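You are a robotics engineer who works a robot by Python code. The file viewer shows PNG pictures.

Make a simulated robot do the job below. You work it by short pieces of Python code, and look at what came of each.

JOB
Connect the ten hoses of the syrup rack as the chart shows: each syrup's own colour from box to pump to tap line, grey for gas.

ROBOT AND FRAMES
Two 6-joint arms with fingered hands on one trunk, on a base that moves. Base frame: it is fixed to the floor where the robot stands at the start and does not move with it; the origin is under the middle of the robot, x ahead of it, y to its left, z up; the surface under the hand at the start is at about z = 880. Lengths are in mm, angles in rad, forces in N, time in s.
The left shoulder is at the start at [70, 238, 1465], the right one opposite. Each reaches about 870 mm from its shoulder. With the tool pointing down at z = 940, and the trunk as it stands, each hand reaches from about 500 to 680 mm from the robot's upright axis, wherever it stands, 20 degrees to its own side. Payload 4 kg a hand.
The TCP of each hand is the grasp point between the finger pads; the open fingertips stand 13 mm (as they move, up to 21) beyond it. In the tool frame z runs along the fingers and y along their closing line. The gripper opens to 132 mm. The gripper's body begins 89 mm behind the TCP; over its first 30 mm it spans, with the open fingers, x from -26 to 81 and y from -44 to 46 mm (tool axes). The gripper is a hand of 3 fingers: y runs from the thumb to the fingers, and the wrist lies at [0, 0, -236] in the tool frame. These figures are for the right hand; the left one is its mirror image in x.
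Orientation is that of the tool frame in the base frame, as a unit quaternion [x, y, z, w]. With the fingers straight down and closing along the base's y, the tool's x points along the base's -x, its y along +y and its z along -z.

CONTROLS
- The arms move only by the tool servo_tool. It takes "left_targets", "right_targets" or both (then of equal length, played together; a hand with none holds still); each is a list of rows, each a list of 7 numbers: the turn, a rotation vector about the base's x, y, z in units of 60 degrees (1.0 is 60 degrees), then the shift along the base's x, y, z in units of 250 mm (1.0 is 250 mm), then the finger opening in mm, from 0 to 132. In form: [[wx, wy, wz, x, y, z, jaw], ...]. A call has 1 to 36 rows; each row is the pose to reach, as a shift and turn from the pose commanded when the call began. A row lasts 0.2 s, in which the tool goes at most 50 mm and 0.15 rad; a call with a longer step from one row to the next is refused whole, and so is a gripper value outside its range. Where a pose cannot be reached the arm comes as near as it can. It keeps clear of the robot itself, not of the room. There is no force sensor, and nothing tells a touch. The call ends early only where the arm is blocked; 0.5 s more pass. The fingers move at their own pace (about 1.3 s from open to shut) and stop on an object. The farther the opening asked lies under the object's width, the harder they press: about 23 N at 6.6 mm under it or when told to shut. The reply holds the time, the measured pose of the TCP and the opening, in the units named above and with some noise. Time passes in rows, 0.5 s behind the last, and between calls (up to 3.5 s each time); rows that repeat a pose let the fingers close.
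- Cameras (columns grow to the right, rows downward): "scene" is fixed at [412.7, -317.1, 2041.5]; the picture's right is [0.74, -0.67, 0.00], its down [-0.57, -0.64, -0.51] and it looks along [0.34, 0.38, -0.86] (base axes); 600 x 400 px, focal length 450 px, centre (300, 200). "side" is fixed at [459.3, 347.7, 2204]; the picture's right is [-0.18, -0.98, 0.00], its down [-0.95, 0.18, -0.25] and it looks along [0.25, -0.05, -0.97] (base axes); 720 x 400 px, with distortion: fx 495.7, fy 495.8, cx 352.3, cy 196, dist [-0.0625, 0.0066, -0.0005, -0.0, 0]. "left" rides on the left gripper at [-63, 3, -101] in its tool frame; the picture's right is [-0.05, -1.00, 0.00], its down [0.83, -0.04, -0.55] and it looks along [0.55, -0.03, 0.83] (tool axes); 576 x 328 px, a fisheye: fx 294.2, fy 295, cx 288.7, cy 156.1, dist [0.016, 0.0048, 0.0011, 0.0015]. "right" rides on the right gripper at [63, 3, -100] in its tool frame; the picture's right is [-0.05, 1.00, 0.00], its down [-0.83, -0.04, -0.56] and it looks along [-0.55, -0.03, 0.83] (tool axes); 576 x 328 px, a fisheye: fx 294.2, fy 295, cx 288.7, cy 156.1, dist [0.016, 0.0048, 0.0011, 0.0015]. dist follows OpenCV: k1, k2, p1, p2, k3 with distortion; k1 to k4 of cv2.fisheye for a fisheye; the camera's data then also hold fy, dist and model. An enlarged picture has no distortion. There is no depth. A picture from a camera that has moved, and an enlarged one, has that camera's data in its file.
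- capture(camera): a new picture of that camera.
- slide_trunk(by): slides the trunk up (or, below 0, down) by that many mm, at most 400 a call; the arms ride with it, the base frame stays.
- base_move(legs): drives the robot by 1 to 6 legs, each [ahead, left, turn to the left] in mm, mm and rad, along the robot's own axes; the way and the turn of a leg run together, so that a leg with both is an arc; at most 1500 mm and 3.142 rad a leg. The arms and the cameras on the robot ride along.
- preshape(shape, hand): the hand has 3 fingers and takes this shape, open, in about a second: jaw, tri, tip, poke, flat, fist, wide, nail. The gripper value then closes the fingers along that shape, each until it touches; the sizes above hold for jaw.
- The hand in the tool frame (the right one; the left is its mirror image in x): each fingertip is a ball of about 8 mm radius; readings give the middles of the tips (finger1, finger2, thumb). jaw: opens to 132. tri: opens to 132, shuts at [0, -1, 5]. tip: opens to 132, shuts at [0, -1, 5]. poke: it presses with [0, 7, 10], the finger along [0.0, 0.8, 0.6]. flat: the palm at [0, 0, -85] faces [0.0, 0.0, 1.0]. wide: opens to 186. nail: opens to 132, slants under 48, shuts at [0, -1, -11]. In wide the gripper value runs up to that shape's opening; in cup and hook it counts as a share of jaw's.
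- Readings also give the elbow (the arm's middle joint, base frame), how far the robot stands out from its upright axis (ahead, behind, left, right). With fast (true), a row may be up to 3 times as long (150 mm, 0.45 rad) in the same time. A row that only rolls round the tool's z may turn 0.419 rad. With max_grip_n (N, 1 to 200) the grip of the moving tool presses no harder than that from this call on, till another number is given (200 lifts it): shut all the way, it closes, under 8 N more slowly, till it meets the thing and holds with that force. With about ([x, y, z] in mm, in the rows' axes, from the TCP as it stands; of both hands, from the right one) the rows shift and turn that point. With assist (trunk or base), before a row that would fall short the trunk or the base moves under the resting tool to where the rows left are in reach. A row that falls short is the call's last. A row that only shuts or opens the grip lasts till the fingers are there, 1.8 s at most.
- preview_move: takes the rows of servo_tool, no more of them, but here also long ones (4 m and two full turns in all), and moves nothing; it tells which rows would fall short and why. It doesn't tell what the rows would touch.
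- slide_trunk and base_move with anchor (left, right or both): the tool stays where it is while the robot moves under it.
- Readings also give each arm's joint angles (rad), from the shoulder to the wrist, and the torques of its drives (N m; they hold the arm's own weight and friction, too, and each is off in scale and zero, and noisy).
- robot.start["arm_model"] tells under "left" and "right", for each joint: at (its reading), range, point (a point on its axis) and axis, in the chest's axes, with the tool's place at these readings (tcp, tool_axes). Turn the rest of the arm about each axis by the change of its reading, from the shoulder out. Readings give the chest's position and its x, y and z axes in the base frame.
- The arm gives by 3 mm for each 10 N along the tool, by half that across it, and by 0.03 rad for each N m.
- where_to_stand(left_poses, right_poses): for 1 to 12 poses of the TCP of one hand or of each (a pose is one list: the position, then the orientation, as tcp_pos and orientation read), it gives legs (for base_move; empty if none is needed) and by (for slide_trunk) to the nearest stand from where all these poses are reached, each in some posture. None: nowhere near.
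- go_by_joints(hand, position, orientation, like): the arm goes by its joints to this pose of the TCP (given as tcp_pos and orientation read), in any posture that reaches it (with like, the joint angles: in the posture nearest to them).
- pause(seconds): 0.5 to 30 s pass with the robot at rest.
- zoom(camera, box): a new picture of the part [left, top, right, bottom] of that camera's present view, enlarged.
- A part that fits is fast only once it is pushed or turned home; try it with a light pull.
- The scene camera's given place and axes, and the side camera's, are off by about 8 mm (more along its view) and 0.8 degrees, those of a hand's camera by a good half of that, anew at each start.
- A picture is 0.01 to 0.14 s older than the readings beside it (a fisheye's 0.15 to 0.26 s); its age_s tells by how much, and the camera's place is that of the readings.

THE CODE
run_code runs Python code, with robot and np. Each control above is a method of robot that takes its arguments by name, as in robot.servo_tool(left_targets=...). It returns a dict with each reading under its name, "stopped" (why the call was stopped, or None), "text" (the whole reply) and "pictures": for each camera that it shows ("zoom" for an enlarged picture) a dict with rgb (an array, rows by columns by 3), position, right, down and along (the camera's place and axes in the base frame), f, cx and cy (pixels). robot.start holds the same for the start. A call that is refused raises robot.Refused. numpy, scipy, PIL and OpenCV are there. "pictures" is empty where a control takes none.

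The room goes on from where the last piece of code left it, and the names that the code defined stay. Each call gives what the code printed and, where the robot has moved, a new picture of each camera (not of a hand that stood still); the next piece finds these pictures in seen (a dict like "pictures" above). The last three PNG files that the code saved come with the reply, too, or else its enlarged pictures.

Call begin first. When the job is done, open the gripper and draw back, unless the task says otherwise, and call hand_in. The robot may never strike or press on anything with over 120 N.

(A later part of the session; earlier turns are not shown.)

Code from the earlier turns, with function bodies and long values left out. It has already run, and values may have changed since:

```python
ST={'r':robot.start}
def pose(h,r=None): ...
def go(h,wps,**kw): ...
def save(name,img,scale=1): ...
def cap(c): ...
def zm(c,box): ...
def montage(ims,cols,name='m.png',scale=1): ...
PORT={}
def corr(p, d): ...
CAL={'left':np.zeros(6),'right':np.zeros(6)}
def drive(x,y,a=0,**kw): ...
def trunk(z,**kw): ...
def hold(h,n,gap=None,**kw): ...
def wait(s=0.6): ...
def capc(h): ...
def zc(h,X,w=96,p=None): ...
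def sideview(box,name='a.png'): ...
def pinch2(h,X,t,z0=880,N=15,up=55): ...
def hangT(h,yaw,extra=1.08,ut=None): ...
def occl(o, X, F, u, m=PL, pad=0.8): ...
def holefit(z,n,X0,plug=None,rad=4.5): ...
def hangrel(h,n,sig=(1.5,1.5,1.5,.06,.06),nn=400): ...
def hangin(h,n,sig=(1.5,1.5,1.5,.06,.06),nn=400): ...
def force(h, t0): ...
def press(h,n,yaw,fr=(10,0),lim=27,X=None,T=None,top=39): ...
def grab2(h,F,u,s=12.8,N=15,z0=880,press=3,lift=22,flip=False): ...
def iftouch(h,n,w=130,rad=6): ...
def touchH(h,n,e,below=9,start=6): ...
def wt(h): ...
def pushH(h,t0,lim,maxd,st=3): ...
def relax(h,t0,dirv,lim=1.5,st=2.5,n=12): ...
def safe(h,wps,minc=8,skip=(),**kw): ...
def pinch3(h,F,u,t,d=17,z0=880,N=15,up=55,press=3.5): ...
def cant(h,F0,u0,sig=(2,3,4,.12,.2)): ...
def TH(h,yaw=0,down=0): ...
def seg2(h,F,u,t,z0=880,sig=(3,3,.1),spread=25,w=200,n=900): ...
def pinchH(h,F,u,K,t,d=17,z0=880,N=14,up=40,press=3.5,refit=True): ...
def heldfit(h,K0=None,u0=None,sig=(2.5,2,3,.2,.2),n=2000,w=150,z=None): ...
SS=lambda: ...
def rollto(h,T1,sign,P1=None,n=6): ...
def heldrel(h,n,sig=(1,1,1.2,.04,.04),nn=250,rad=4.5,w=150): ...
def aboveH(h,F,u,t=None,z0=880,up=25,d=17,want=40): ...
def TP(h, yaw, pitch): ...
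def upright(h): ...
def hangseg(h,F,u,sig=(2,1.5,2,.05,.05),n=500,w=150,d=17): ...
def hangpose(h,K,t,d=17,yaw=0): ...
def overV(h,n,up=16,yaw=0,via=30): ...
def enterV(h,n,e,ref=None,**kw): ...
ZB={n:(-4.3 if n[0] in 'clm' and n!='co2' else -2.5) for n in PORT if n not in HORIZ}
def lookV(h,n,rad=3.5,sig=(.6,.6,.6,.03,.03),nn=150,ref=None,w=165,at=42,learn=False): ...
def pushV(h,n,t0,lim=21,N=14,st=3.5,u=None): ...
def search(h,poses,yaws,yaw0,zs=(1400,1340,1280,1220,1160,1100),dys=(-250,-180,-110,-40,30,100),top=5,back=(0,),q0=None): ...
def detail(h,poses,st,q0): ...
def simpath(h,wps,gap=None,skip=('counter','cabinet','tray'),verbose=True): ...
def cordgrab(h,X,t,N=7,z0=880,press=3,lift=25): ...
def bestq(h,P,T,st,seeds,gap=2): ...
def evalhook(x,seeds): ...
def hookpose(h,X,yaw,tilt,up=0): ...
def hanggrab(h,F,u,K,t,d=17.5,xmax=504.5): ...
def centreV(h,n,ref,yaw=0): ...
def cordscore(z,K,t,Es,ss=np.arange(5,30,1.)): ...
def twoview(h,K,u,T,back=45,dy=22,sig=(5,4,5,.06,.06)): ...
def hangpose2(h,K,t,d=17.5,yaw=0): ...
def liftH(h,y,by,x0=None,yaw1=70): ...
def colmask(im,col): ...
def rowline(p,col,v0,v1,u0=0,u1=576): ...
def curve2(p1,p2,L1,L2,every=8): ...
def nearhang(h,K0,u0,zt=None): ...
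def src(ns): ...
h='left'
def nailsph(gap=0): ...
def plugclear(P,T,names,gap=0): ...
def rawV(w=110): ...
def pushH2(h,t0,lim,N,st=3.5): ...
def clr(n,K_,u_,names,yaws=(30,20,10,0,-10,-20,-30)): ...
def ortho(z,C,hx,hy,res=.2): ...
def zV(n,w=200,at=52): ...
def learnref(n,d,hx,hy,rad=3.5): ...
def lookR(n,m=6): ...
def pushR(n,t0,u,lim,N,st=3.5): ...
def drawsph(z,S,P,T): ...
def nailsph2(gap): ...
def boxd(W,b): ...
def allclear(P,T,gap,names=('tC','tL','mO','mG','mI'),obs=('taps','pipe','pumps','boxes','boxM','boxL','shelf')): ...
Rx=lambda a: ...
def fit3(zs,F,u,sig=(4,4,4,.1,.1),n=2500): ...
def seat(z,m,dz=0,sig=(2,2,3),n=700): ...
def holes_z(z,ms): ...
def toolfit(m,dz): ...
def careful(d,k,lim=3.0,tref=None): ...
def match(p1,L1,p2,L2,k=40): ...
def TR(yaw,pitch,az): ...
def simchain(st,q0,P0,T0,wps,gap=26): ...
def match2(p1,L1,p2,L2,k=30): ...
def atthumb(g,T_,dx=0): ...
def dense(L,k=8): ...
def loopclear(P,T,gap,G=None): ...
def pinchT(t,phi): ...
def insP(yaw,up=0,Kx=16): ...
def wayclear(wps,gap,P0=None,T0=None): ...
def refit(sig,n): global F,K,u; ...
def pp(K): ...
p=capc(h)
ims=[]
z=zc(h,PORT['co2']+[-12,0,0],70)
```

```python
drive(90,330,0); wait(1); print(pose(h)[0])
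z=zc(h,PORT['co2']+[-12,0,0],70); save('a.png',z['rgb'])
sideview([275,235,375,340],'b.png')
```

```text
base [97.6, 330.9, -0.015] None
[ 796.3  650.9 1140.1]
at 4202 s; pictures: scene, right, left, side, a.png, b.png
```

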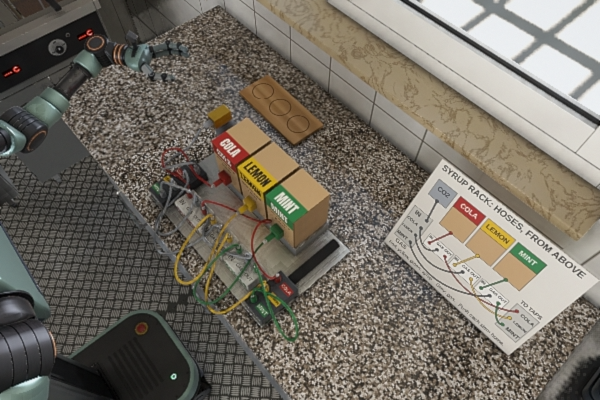

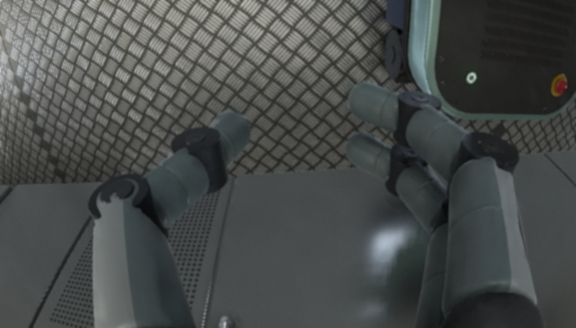

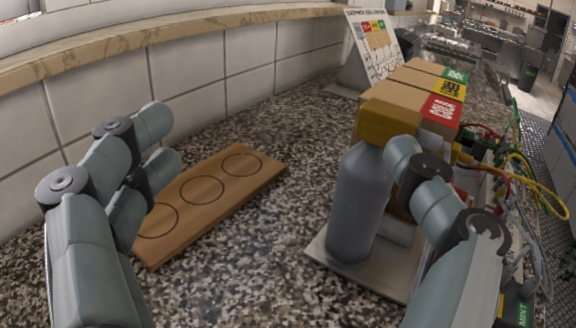

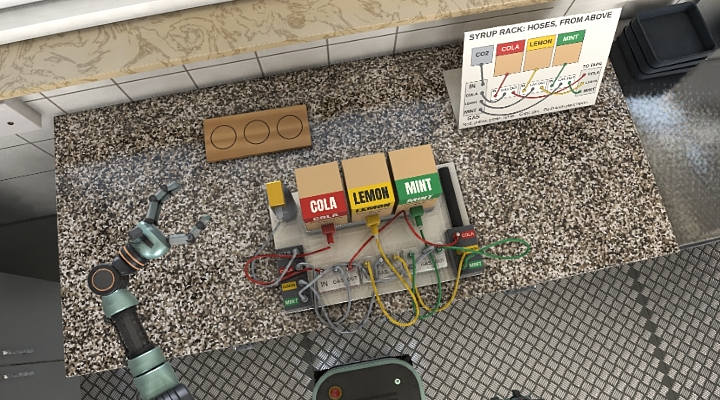

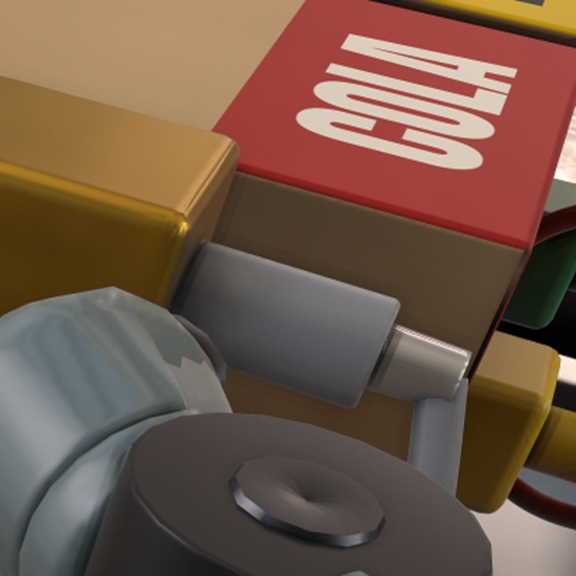

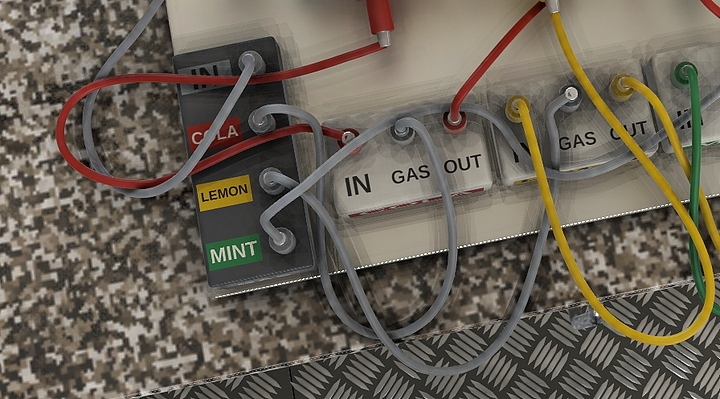

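```python
drive(-200,330,0); go(h,[([375,620,1130],TH(h,0,0))],step=20)
drive(-205,15,0); trunk(1195); wait(1); print(pose(h)[0])
ims=[zc(h,PORT[m]+[0,0,15],100)['rgb'] for m in ('cG','lG')]
for m in ('cI','cG','cO','lI','lG','lO'):
    z=zc(h,PORT[m]+[0,0,15],56); F,u_,s=seat(z,m); print(m,F-PORT[m]-[0,0,ZB[m]],round(s,2))
montage(ims,2,'a.png',1.4)
a=robot.start['pictures']['side']['rgb']; b=cap('side')['rgb']; montage([a,b],1,'b.png',1.6)
a=robot.start['pictures']['scene']['rgb']; b=cap('scene')['rgb']; montage([a,b],2,'c.png',1.3)
```

```text
base [-203.4, 328.6, -0.004] None
base [-208.4, 30.2, -0.009] None
[ 373.1  314.1 1018.3]
cI [1.3 0.6 2.2] 0.36
cG [-1.1  0.1  2.2] 0.19
cO [0.9 0.1 2.6] 0.3
lI [ 0.9 -0.1  2.5] 0.24
lG [-0.2  0.2  2.8] 0.25
lO [ 0.6 -0.2  2.8] 0.18
at 4213 s; pictures: scene, right, left, side, a.png, b.png, c.png
```

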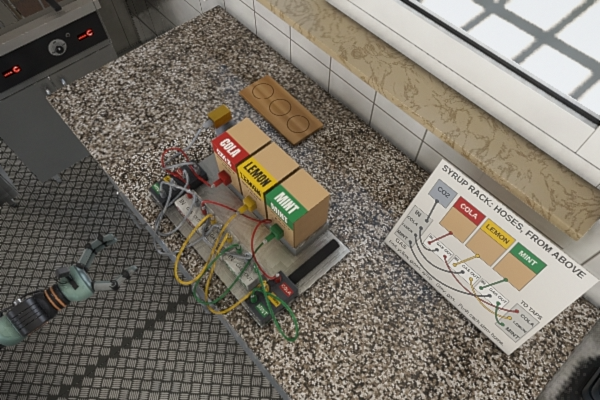

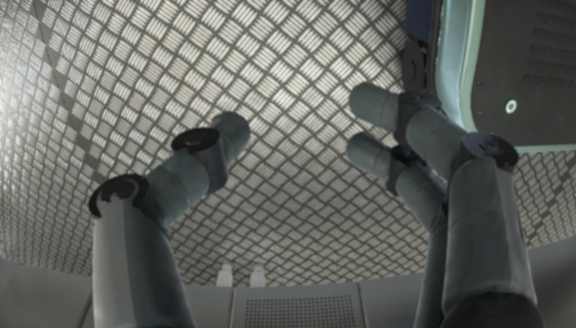

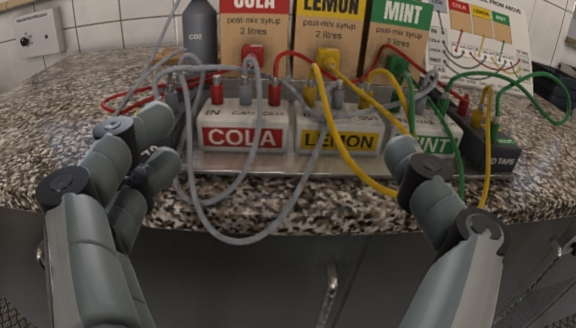

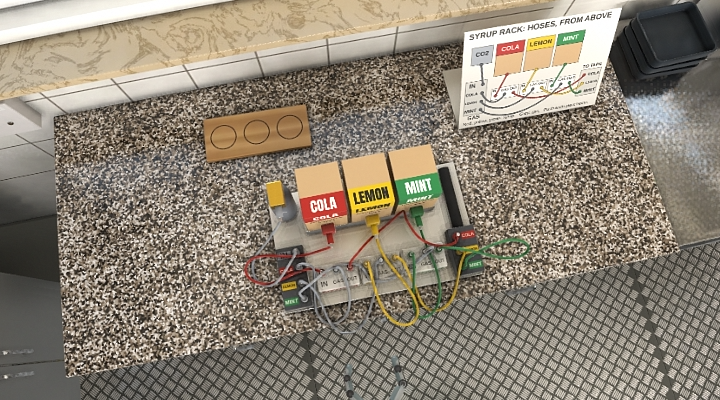

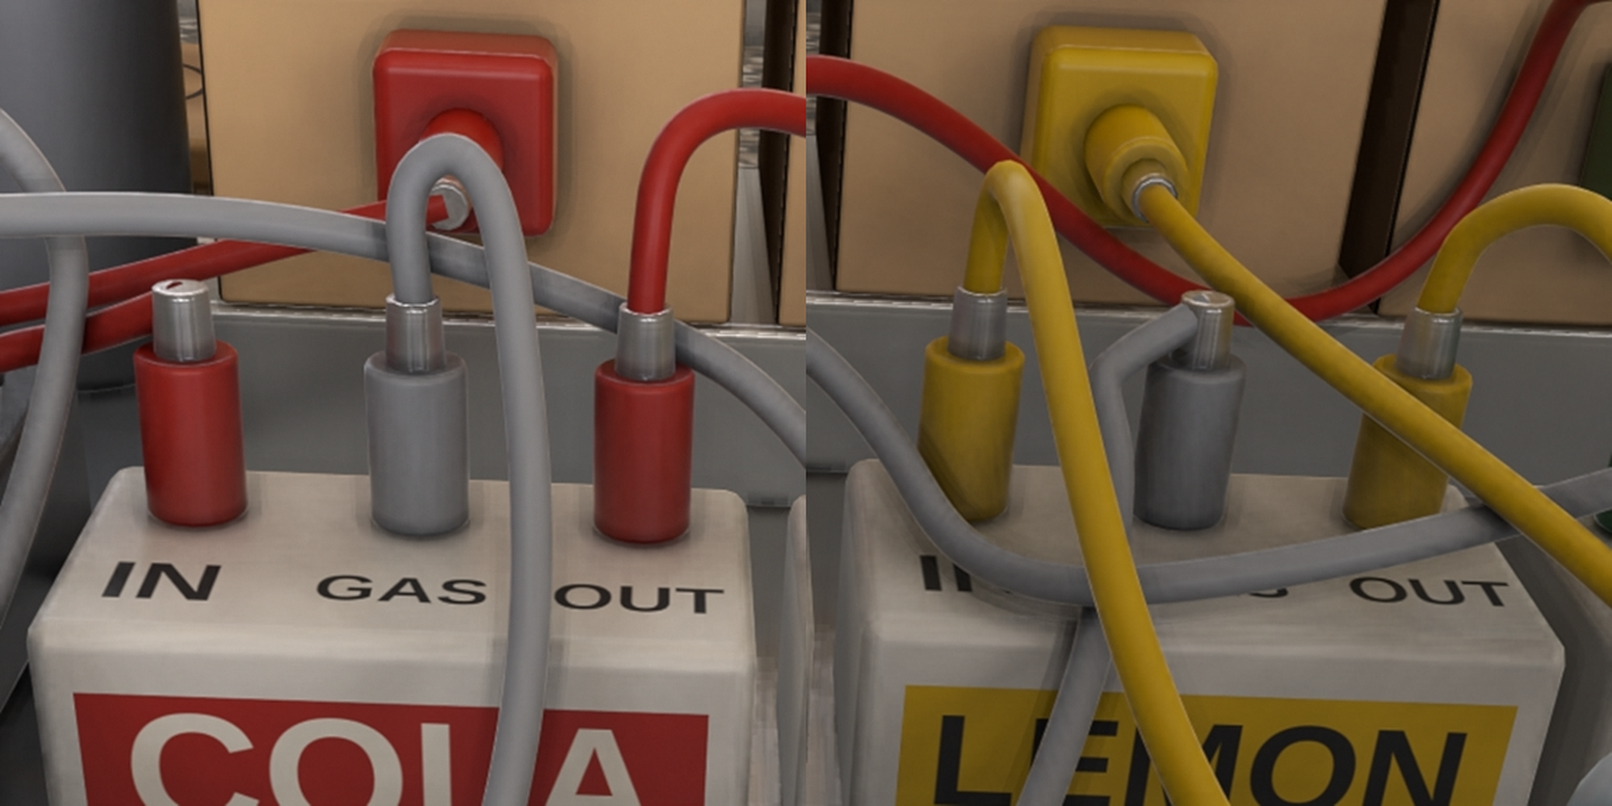

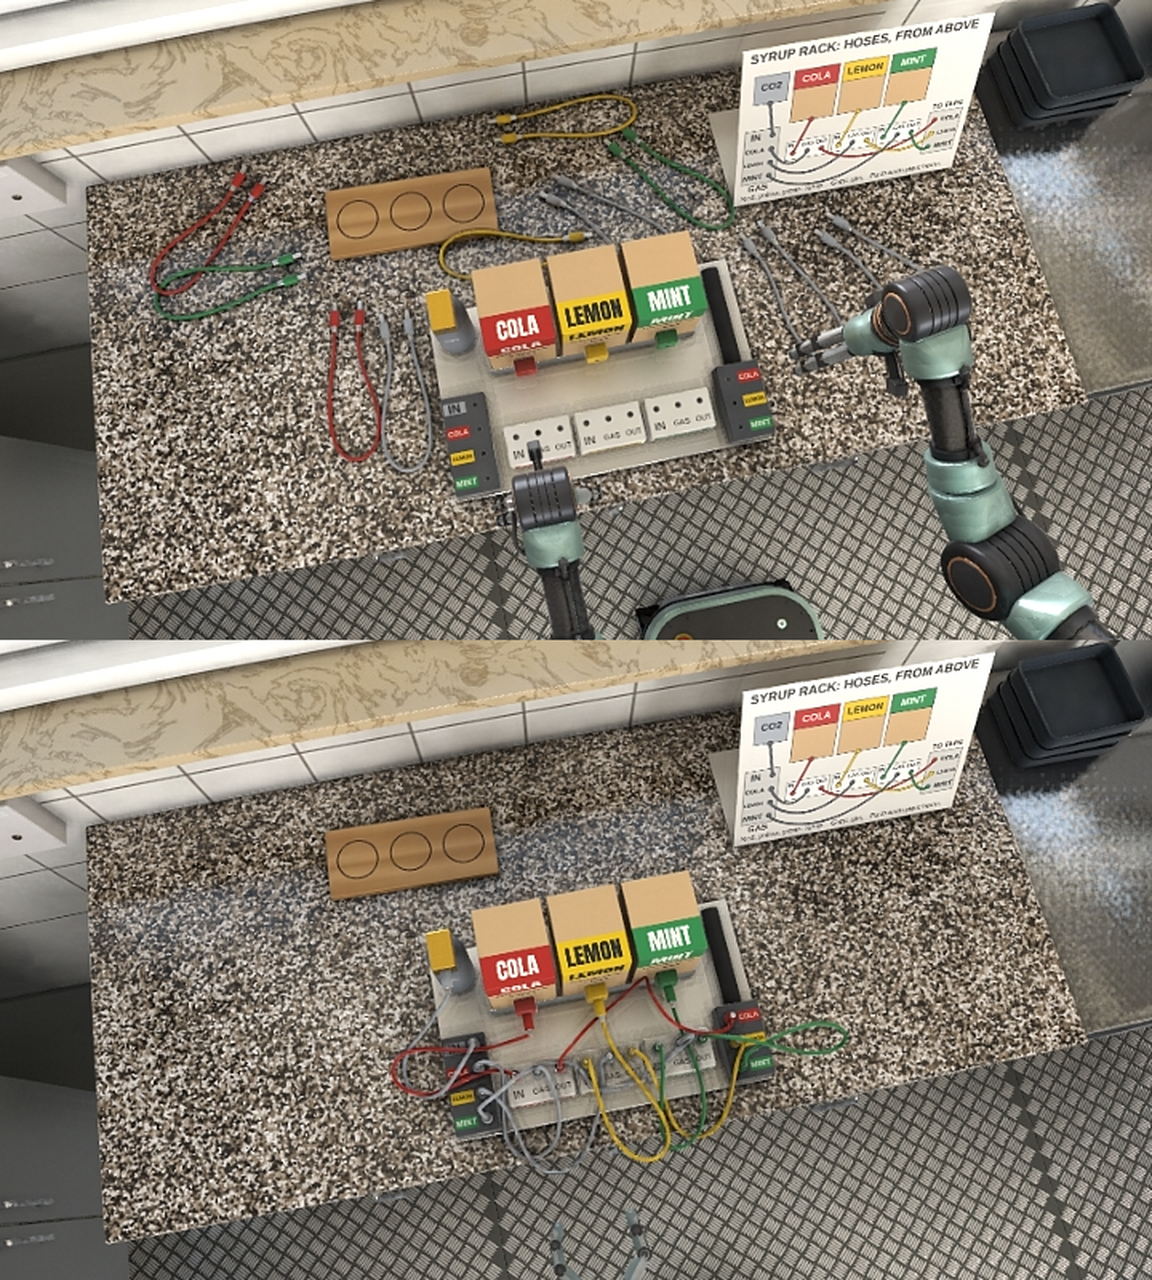

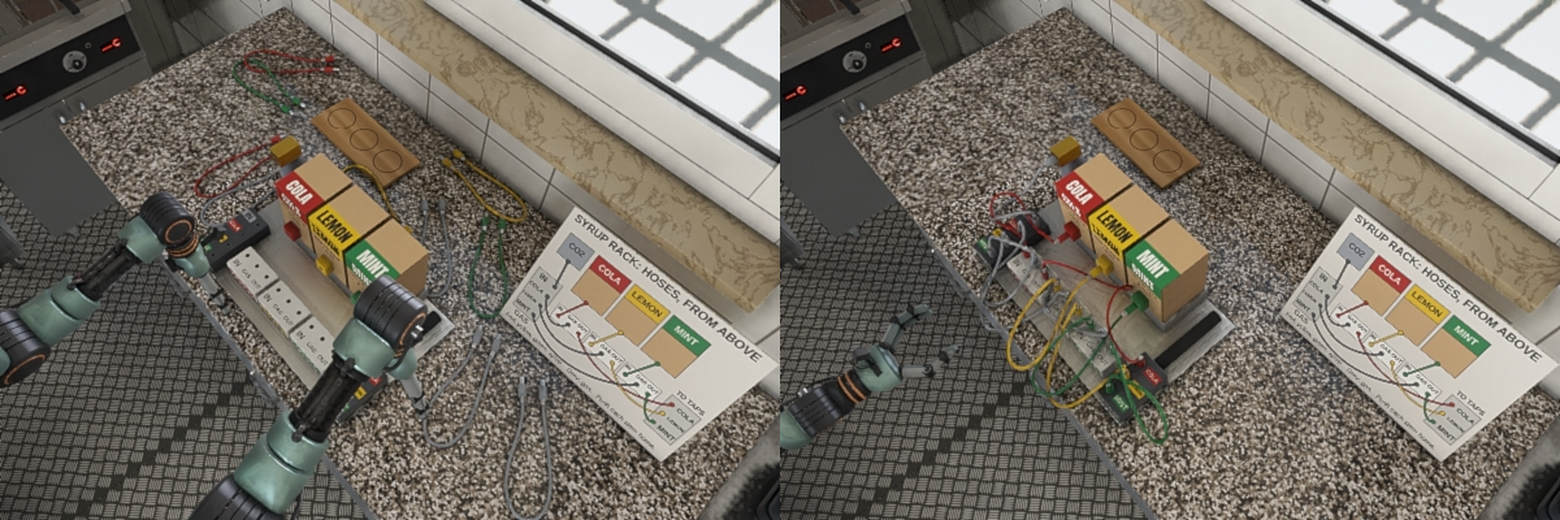

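```python
trunk(1400); go(h,[([330,330,1200],TH(h,0,15))],step=20,gap=120); a=corr(zm('side',[235,170,545,345]),CAL['side'])['rgb'] if False else zm('side',[235,170,545,345])['rgb']
wait(15); b=zm('side',[235,170,545,345])['rgb']; montage([a,b],1,'a.png',1.5)
print(pose(h)[0],ST['r']['left_finger_gap'],pose('right')[0],ST['r']['right_finger_gap'])
```

```text
[ 329.3  328.6 1202.3] 120.7 [-150.9 -393.2  666.1] 40.0
at 4232 s; pictures: scene, right, left, side, a.png
```

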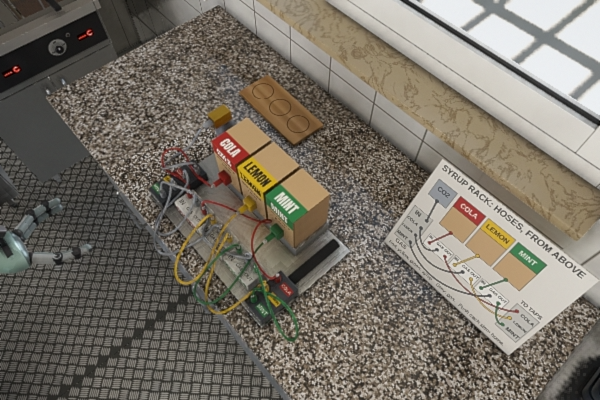

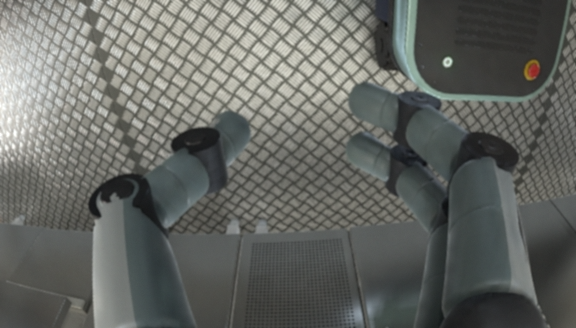

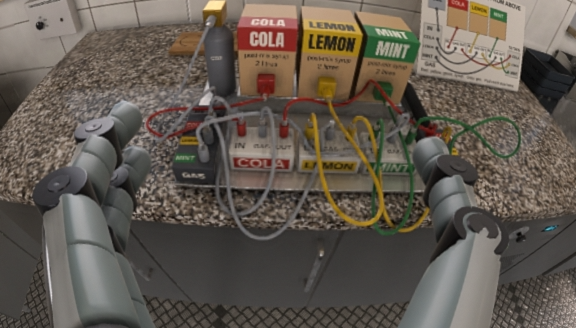

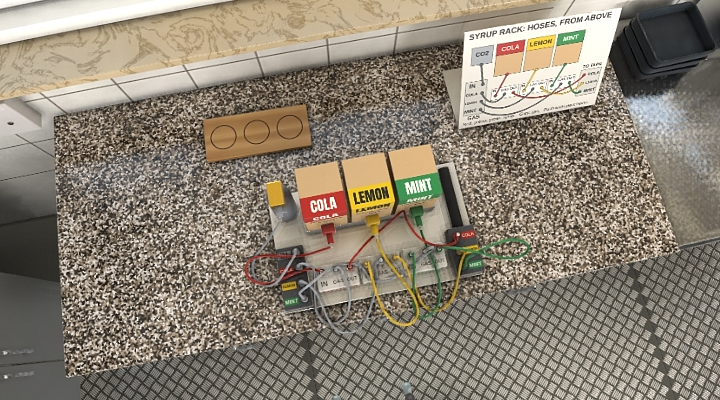

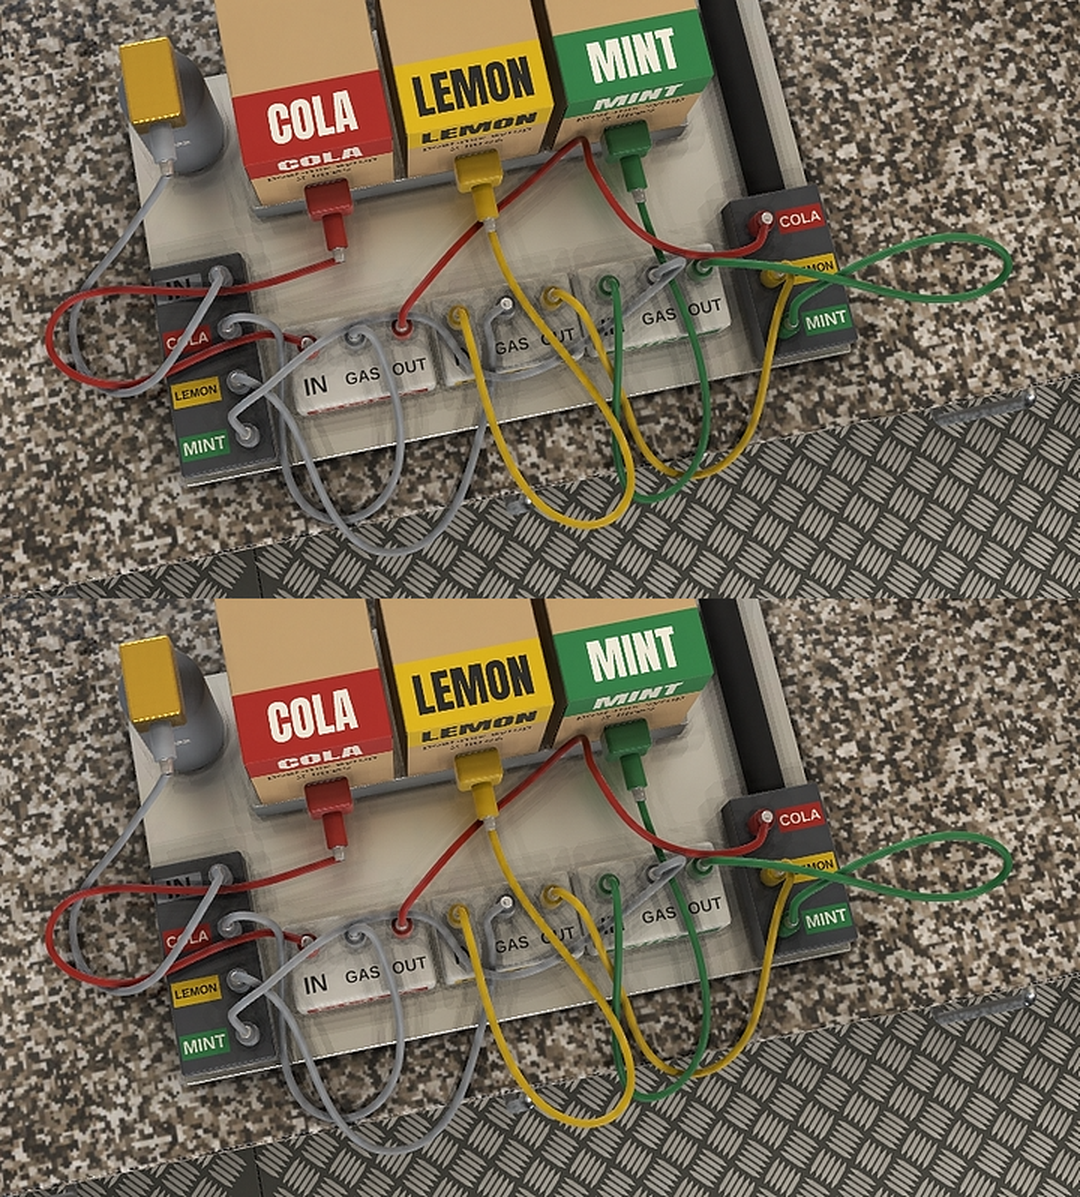

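Request:
hand_in()

```text
Handed in.
```

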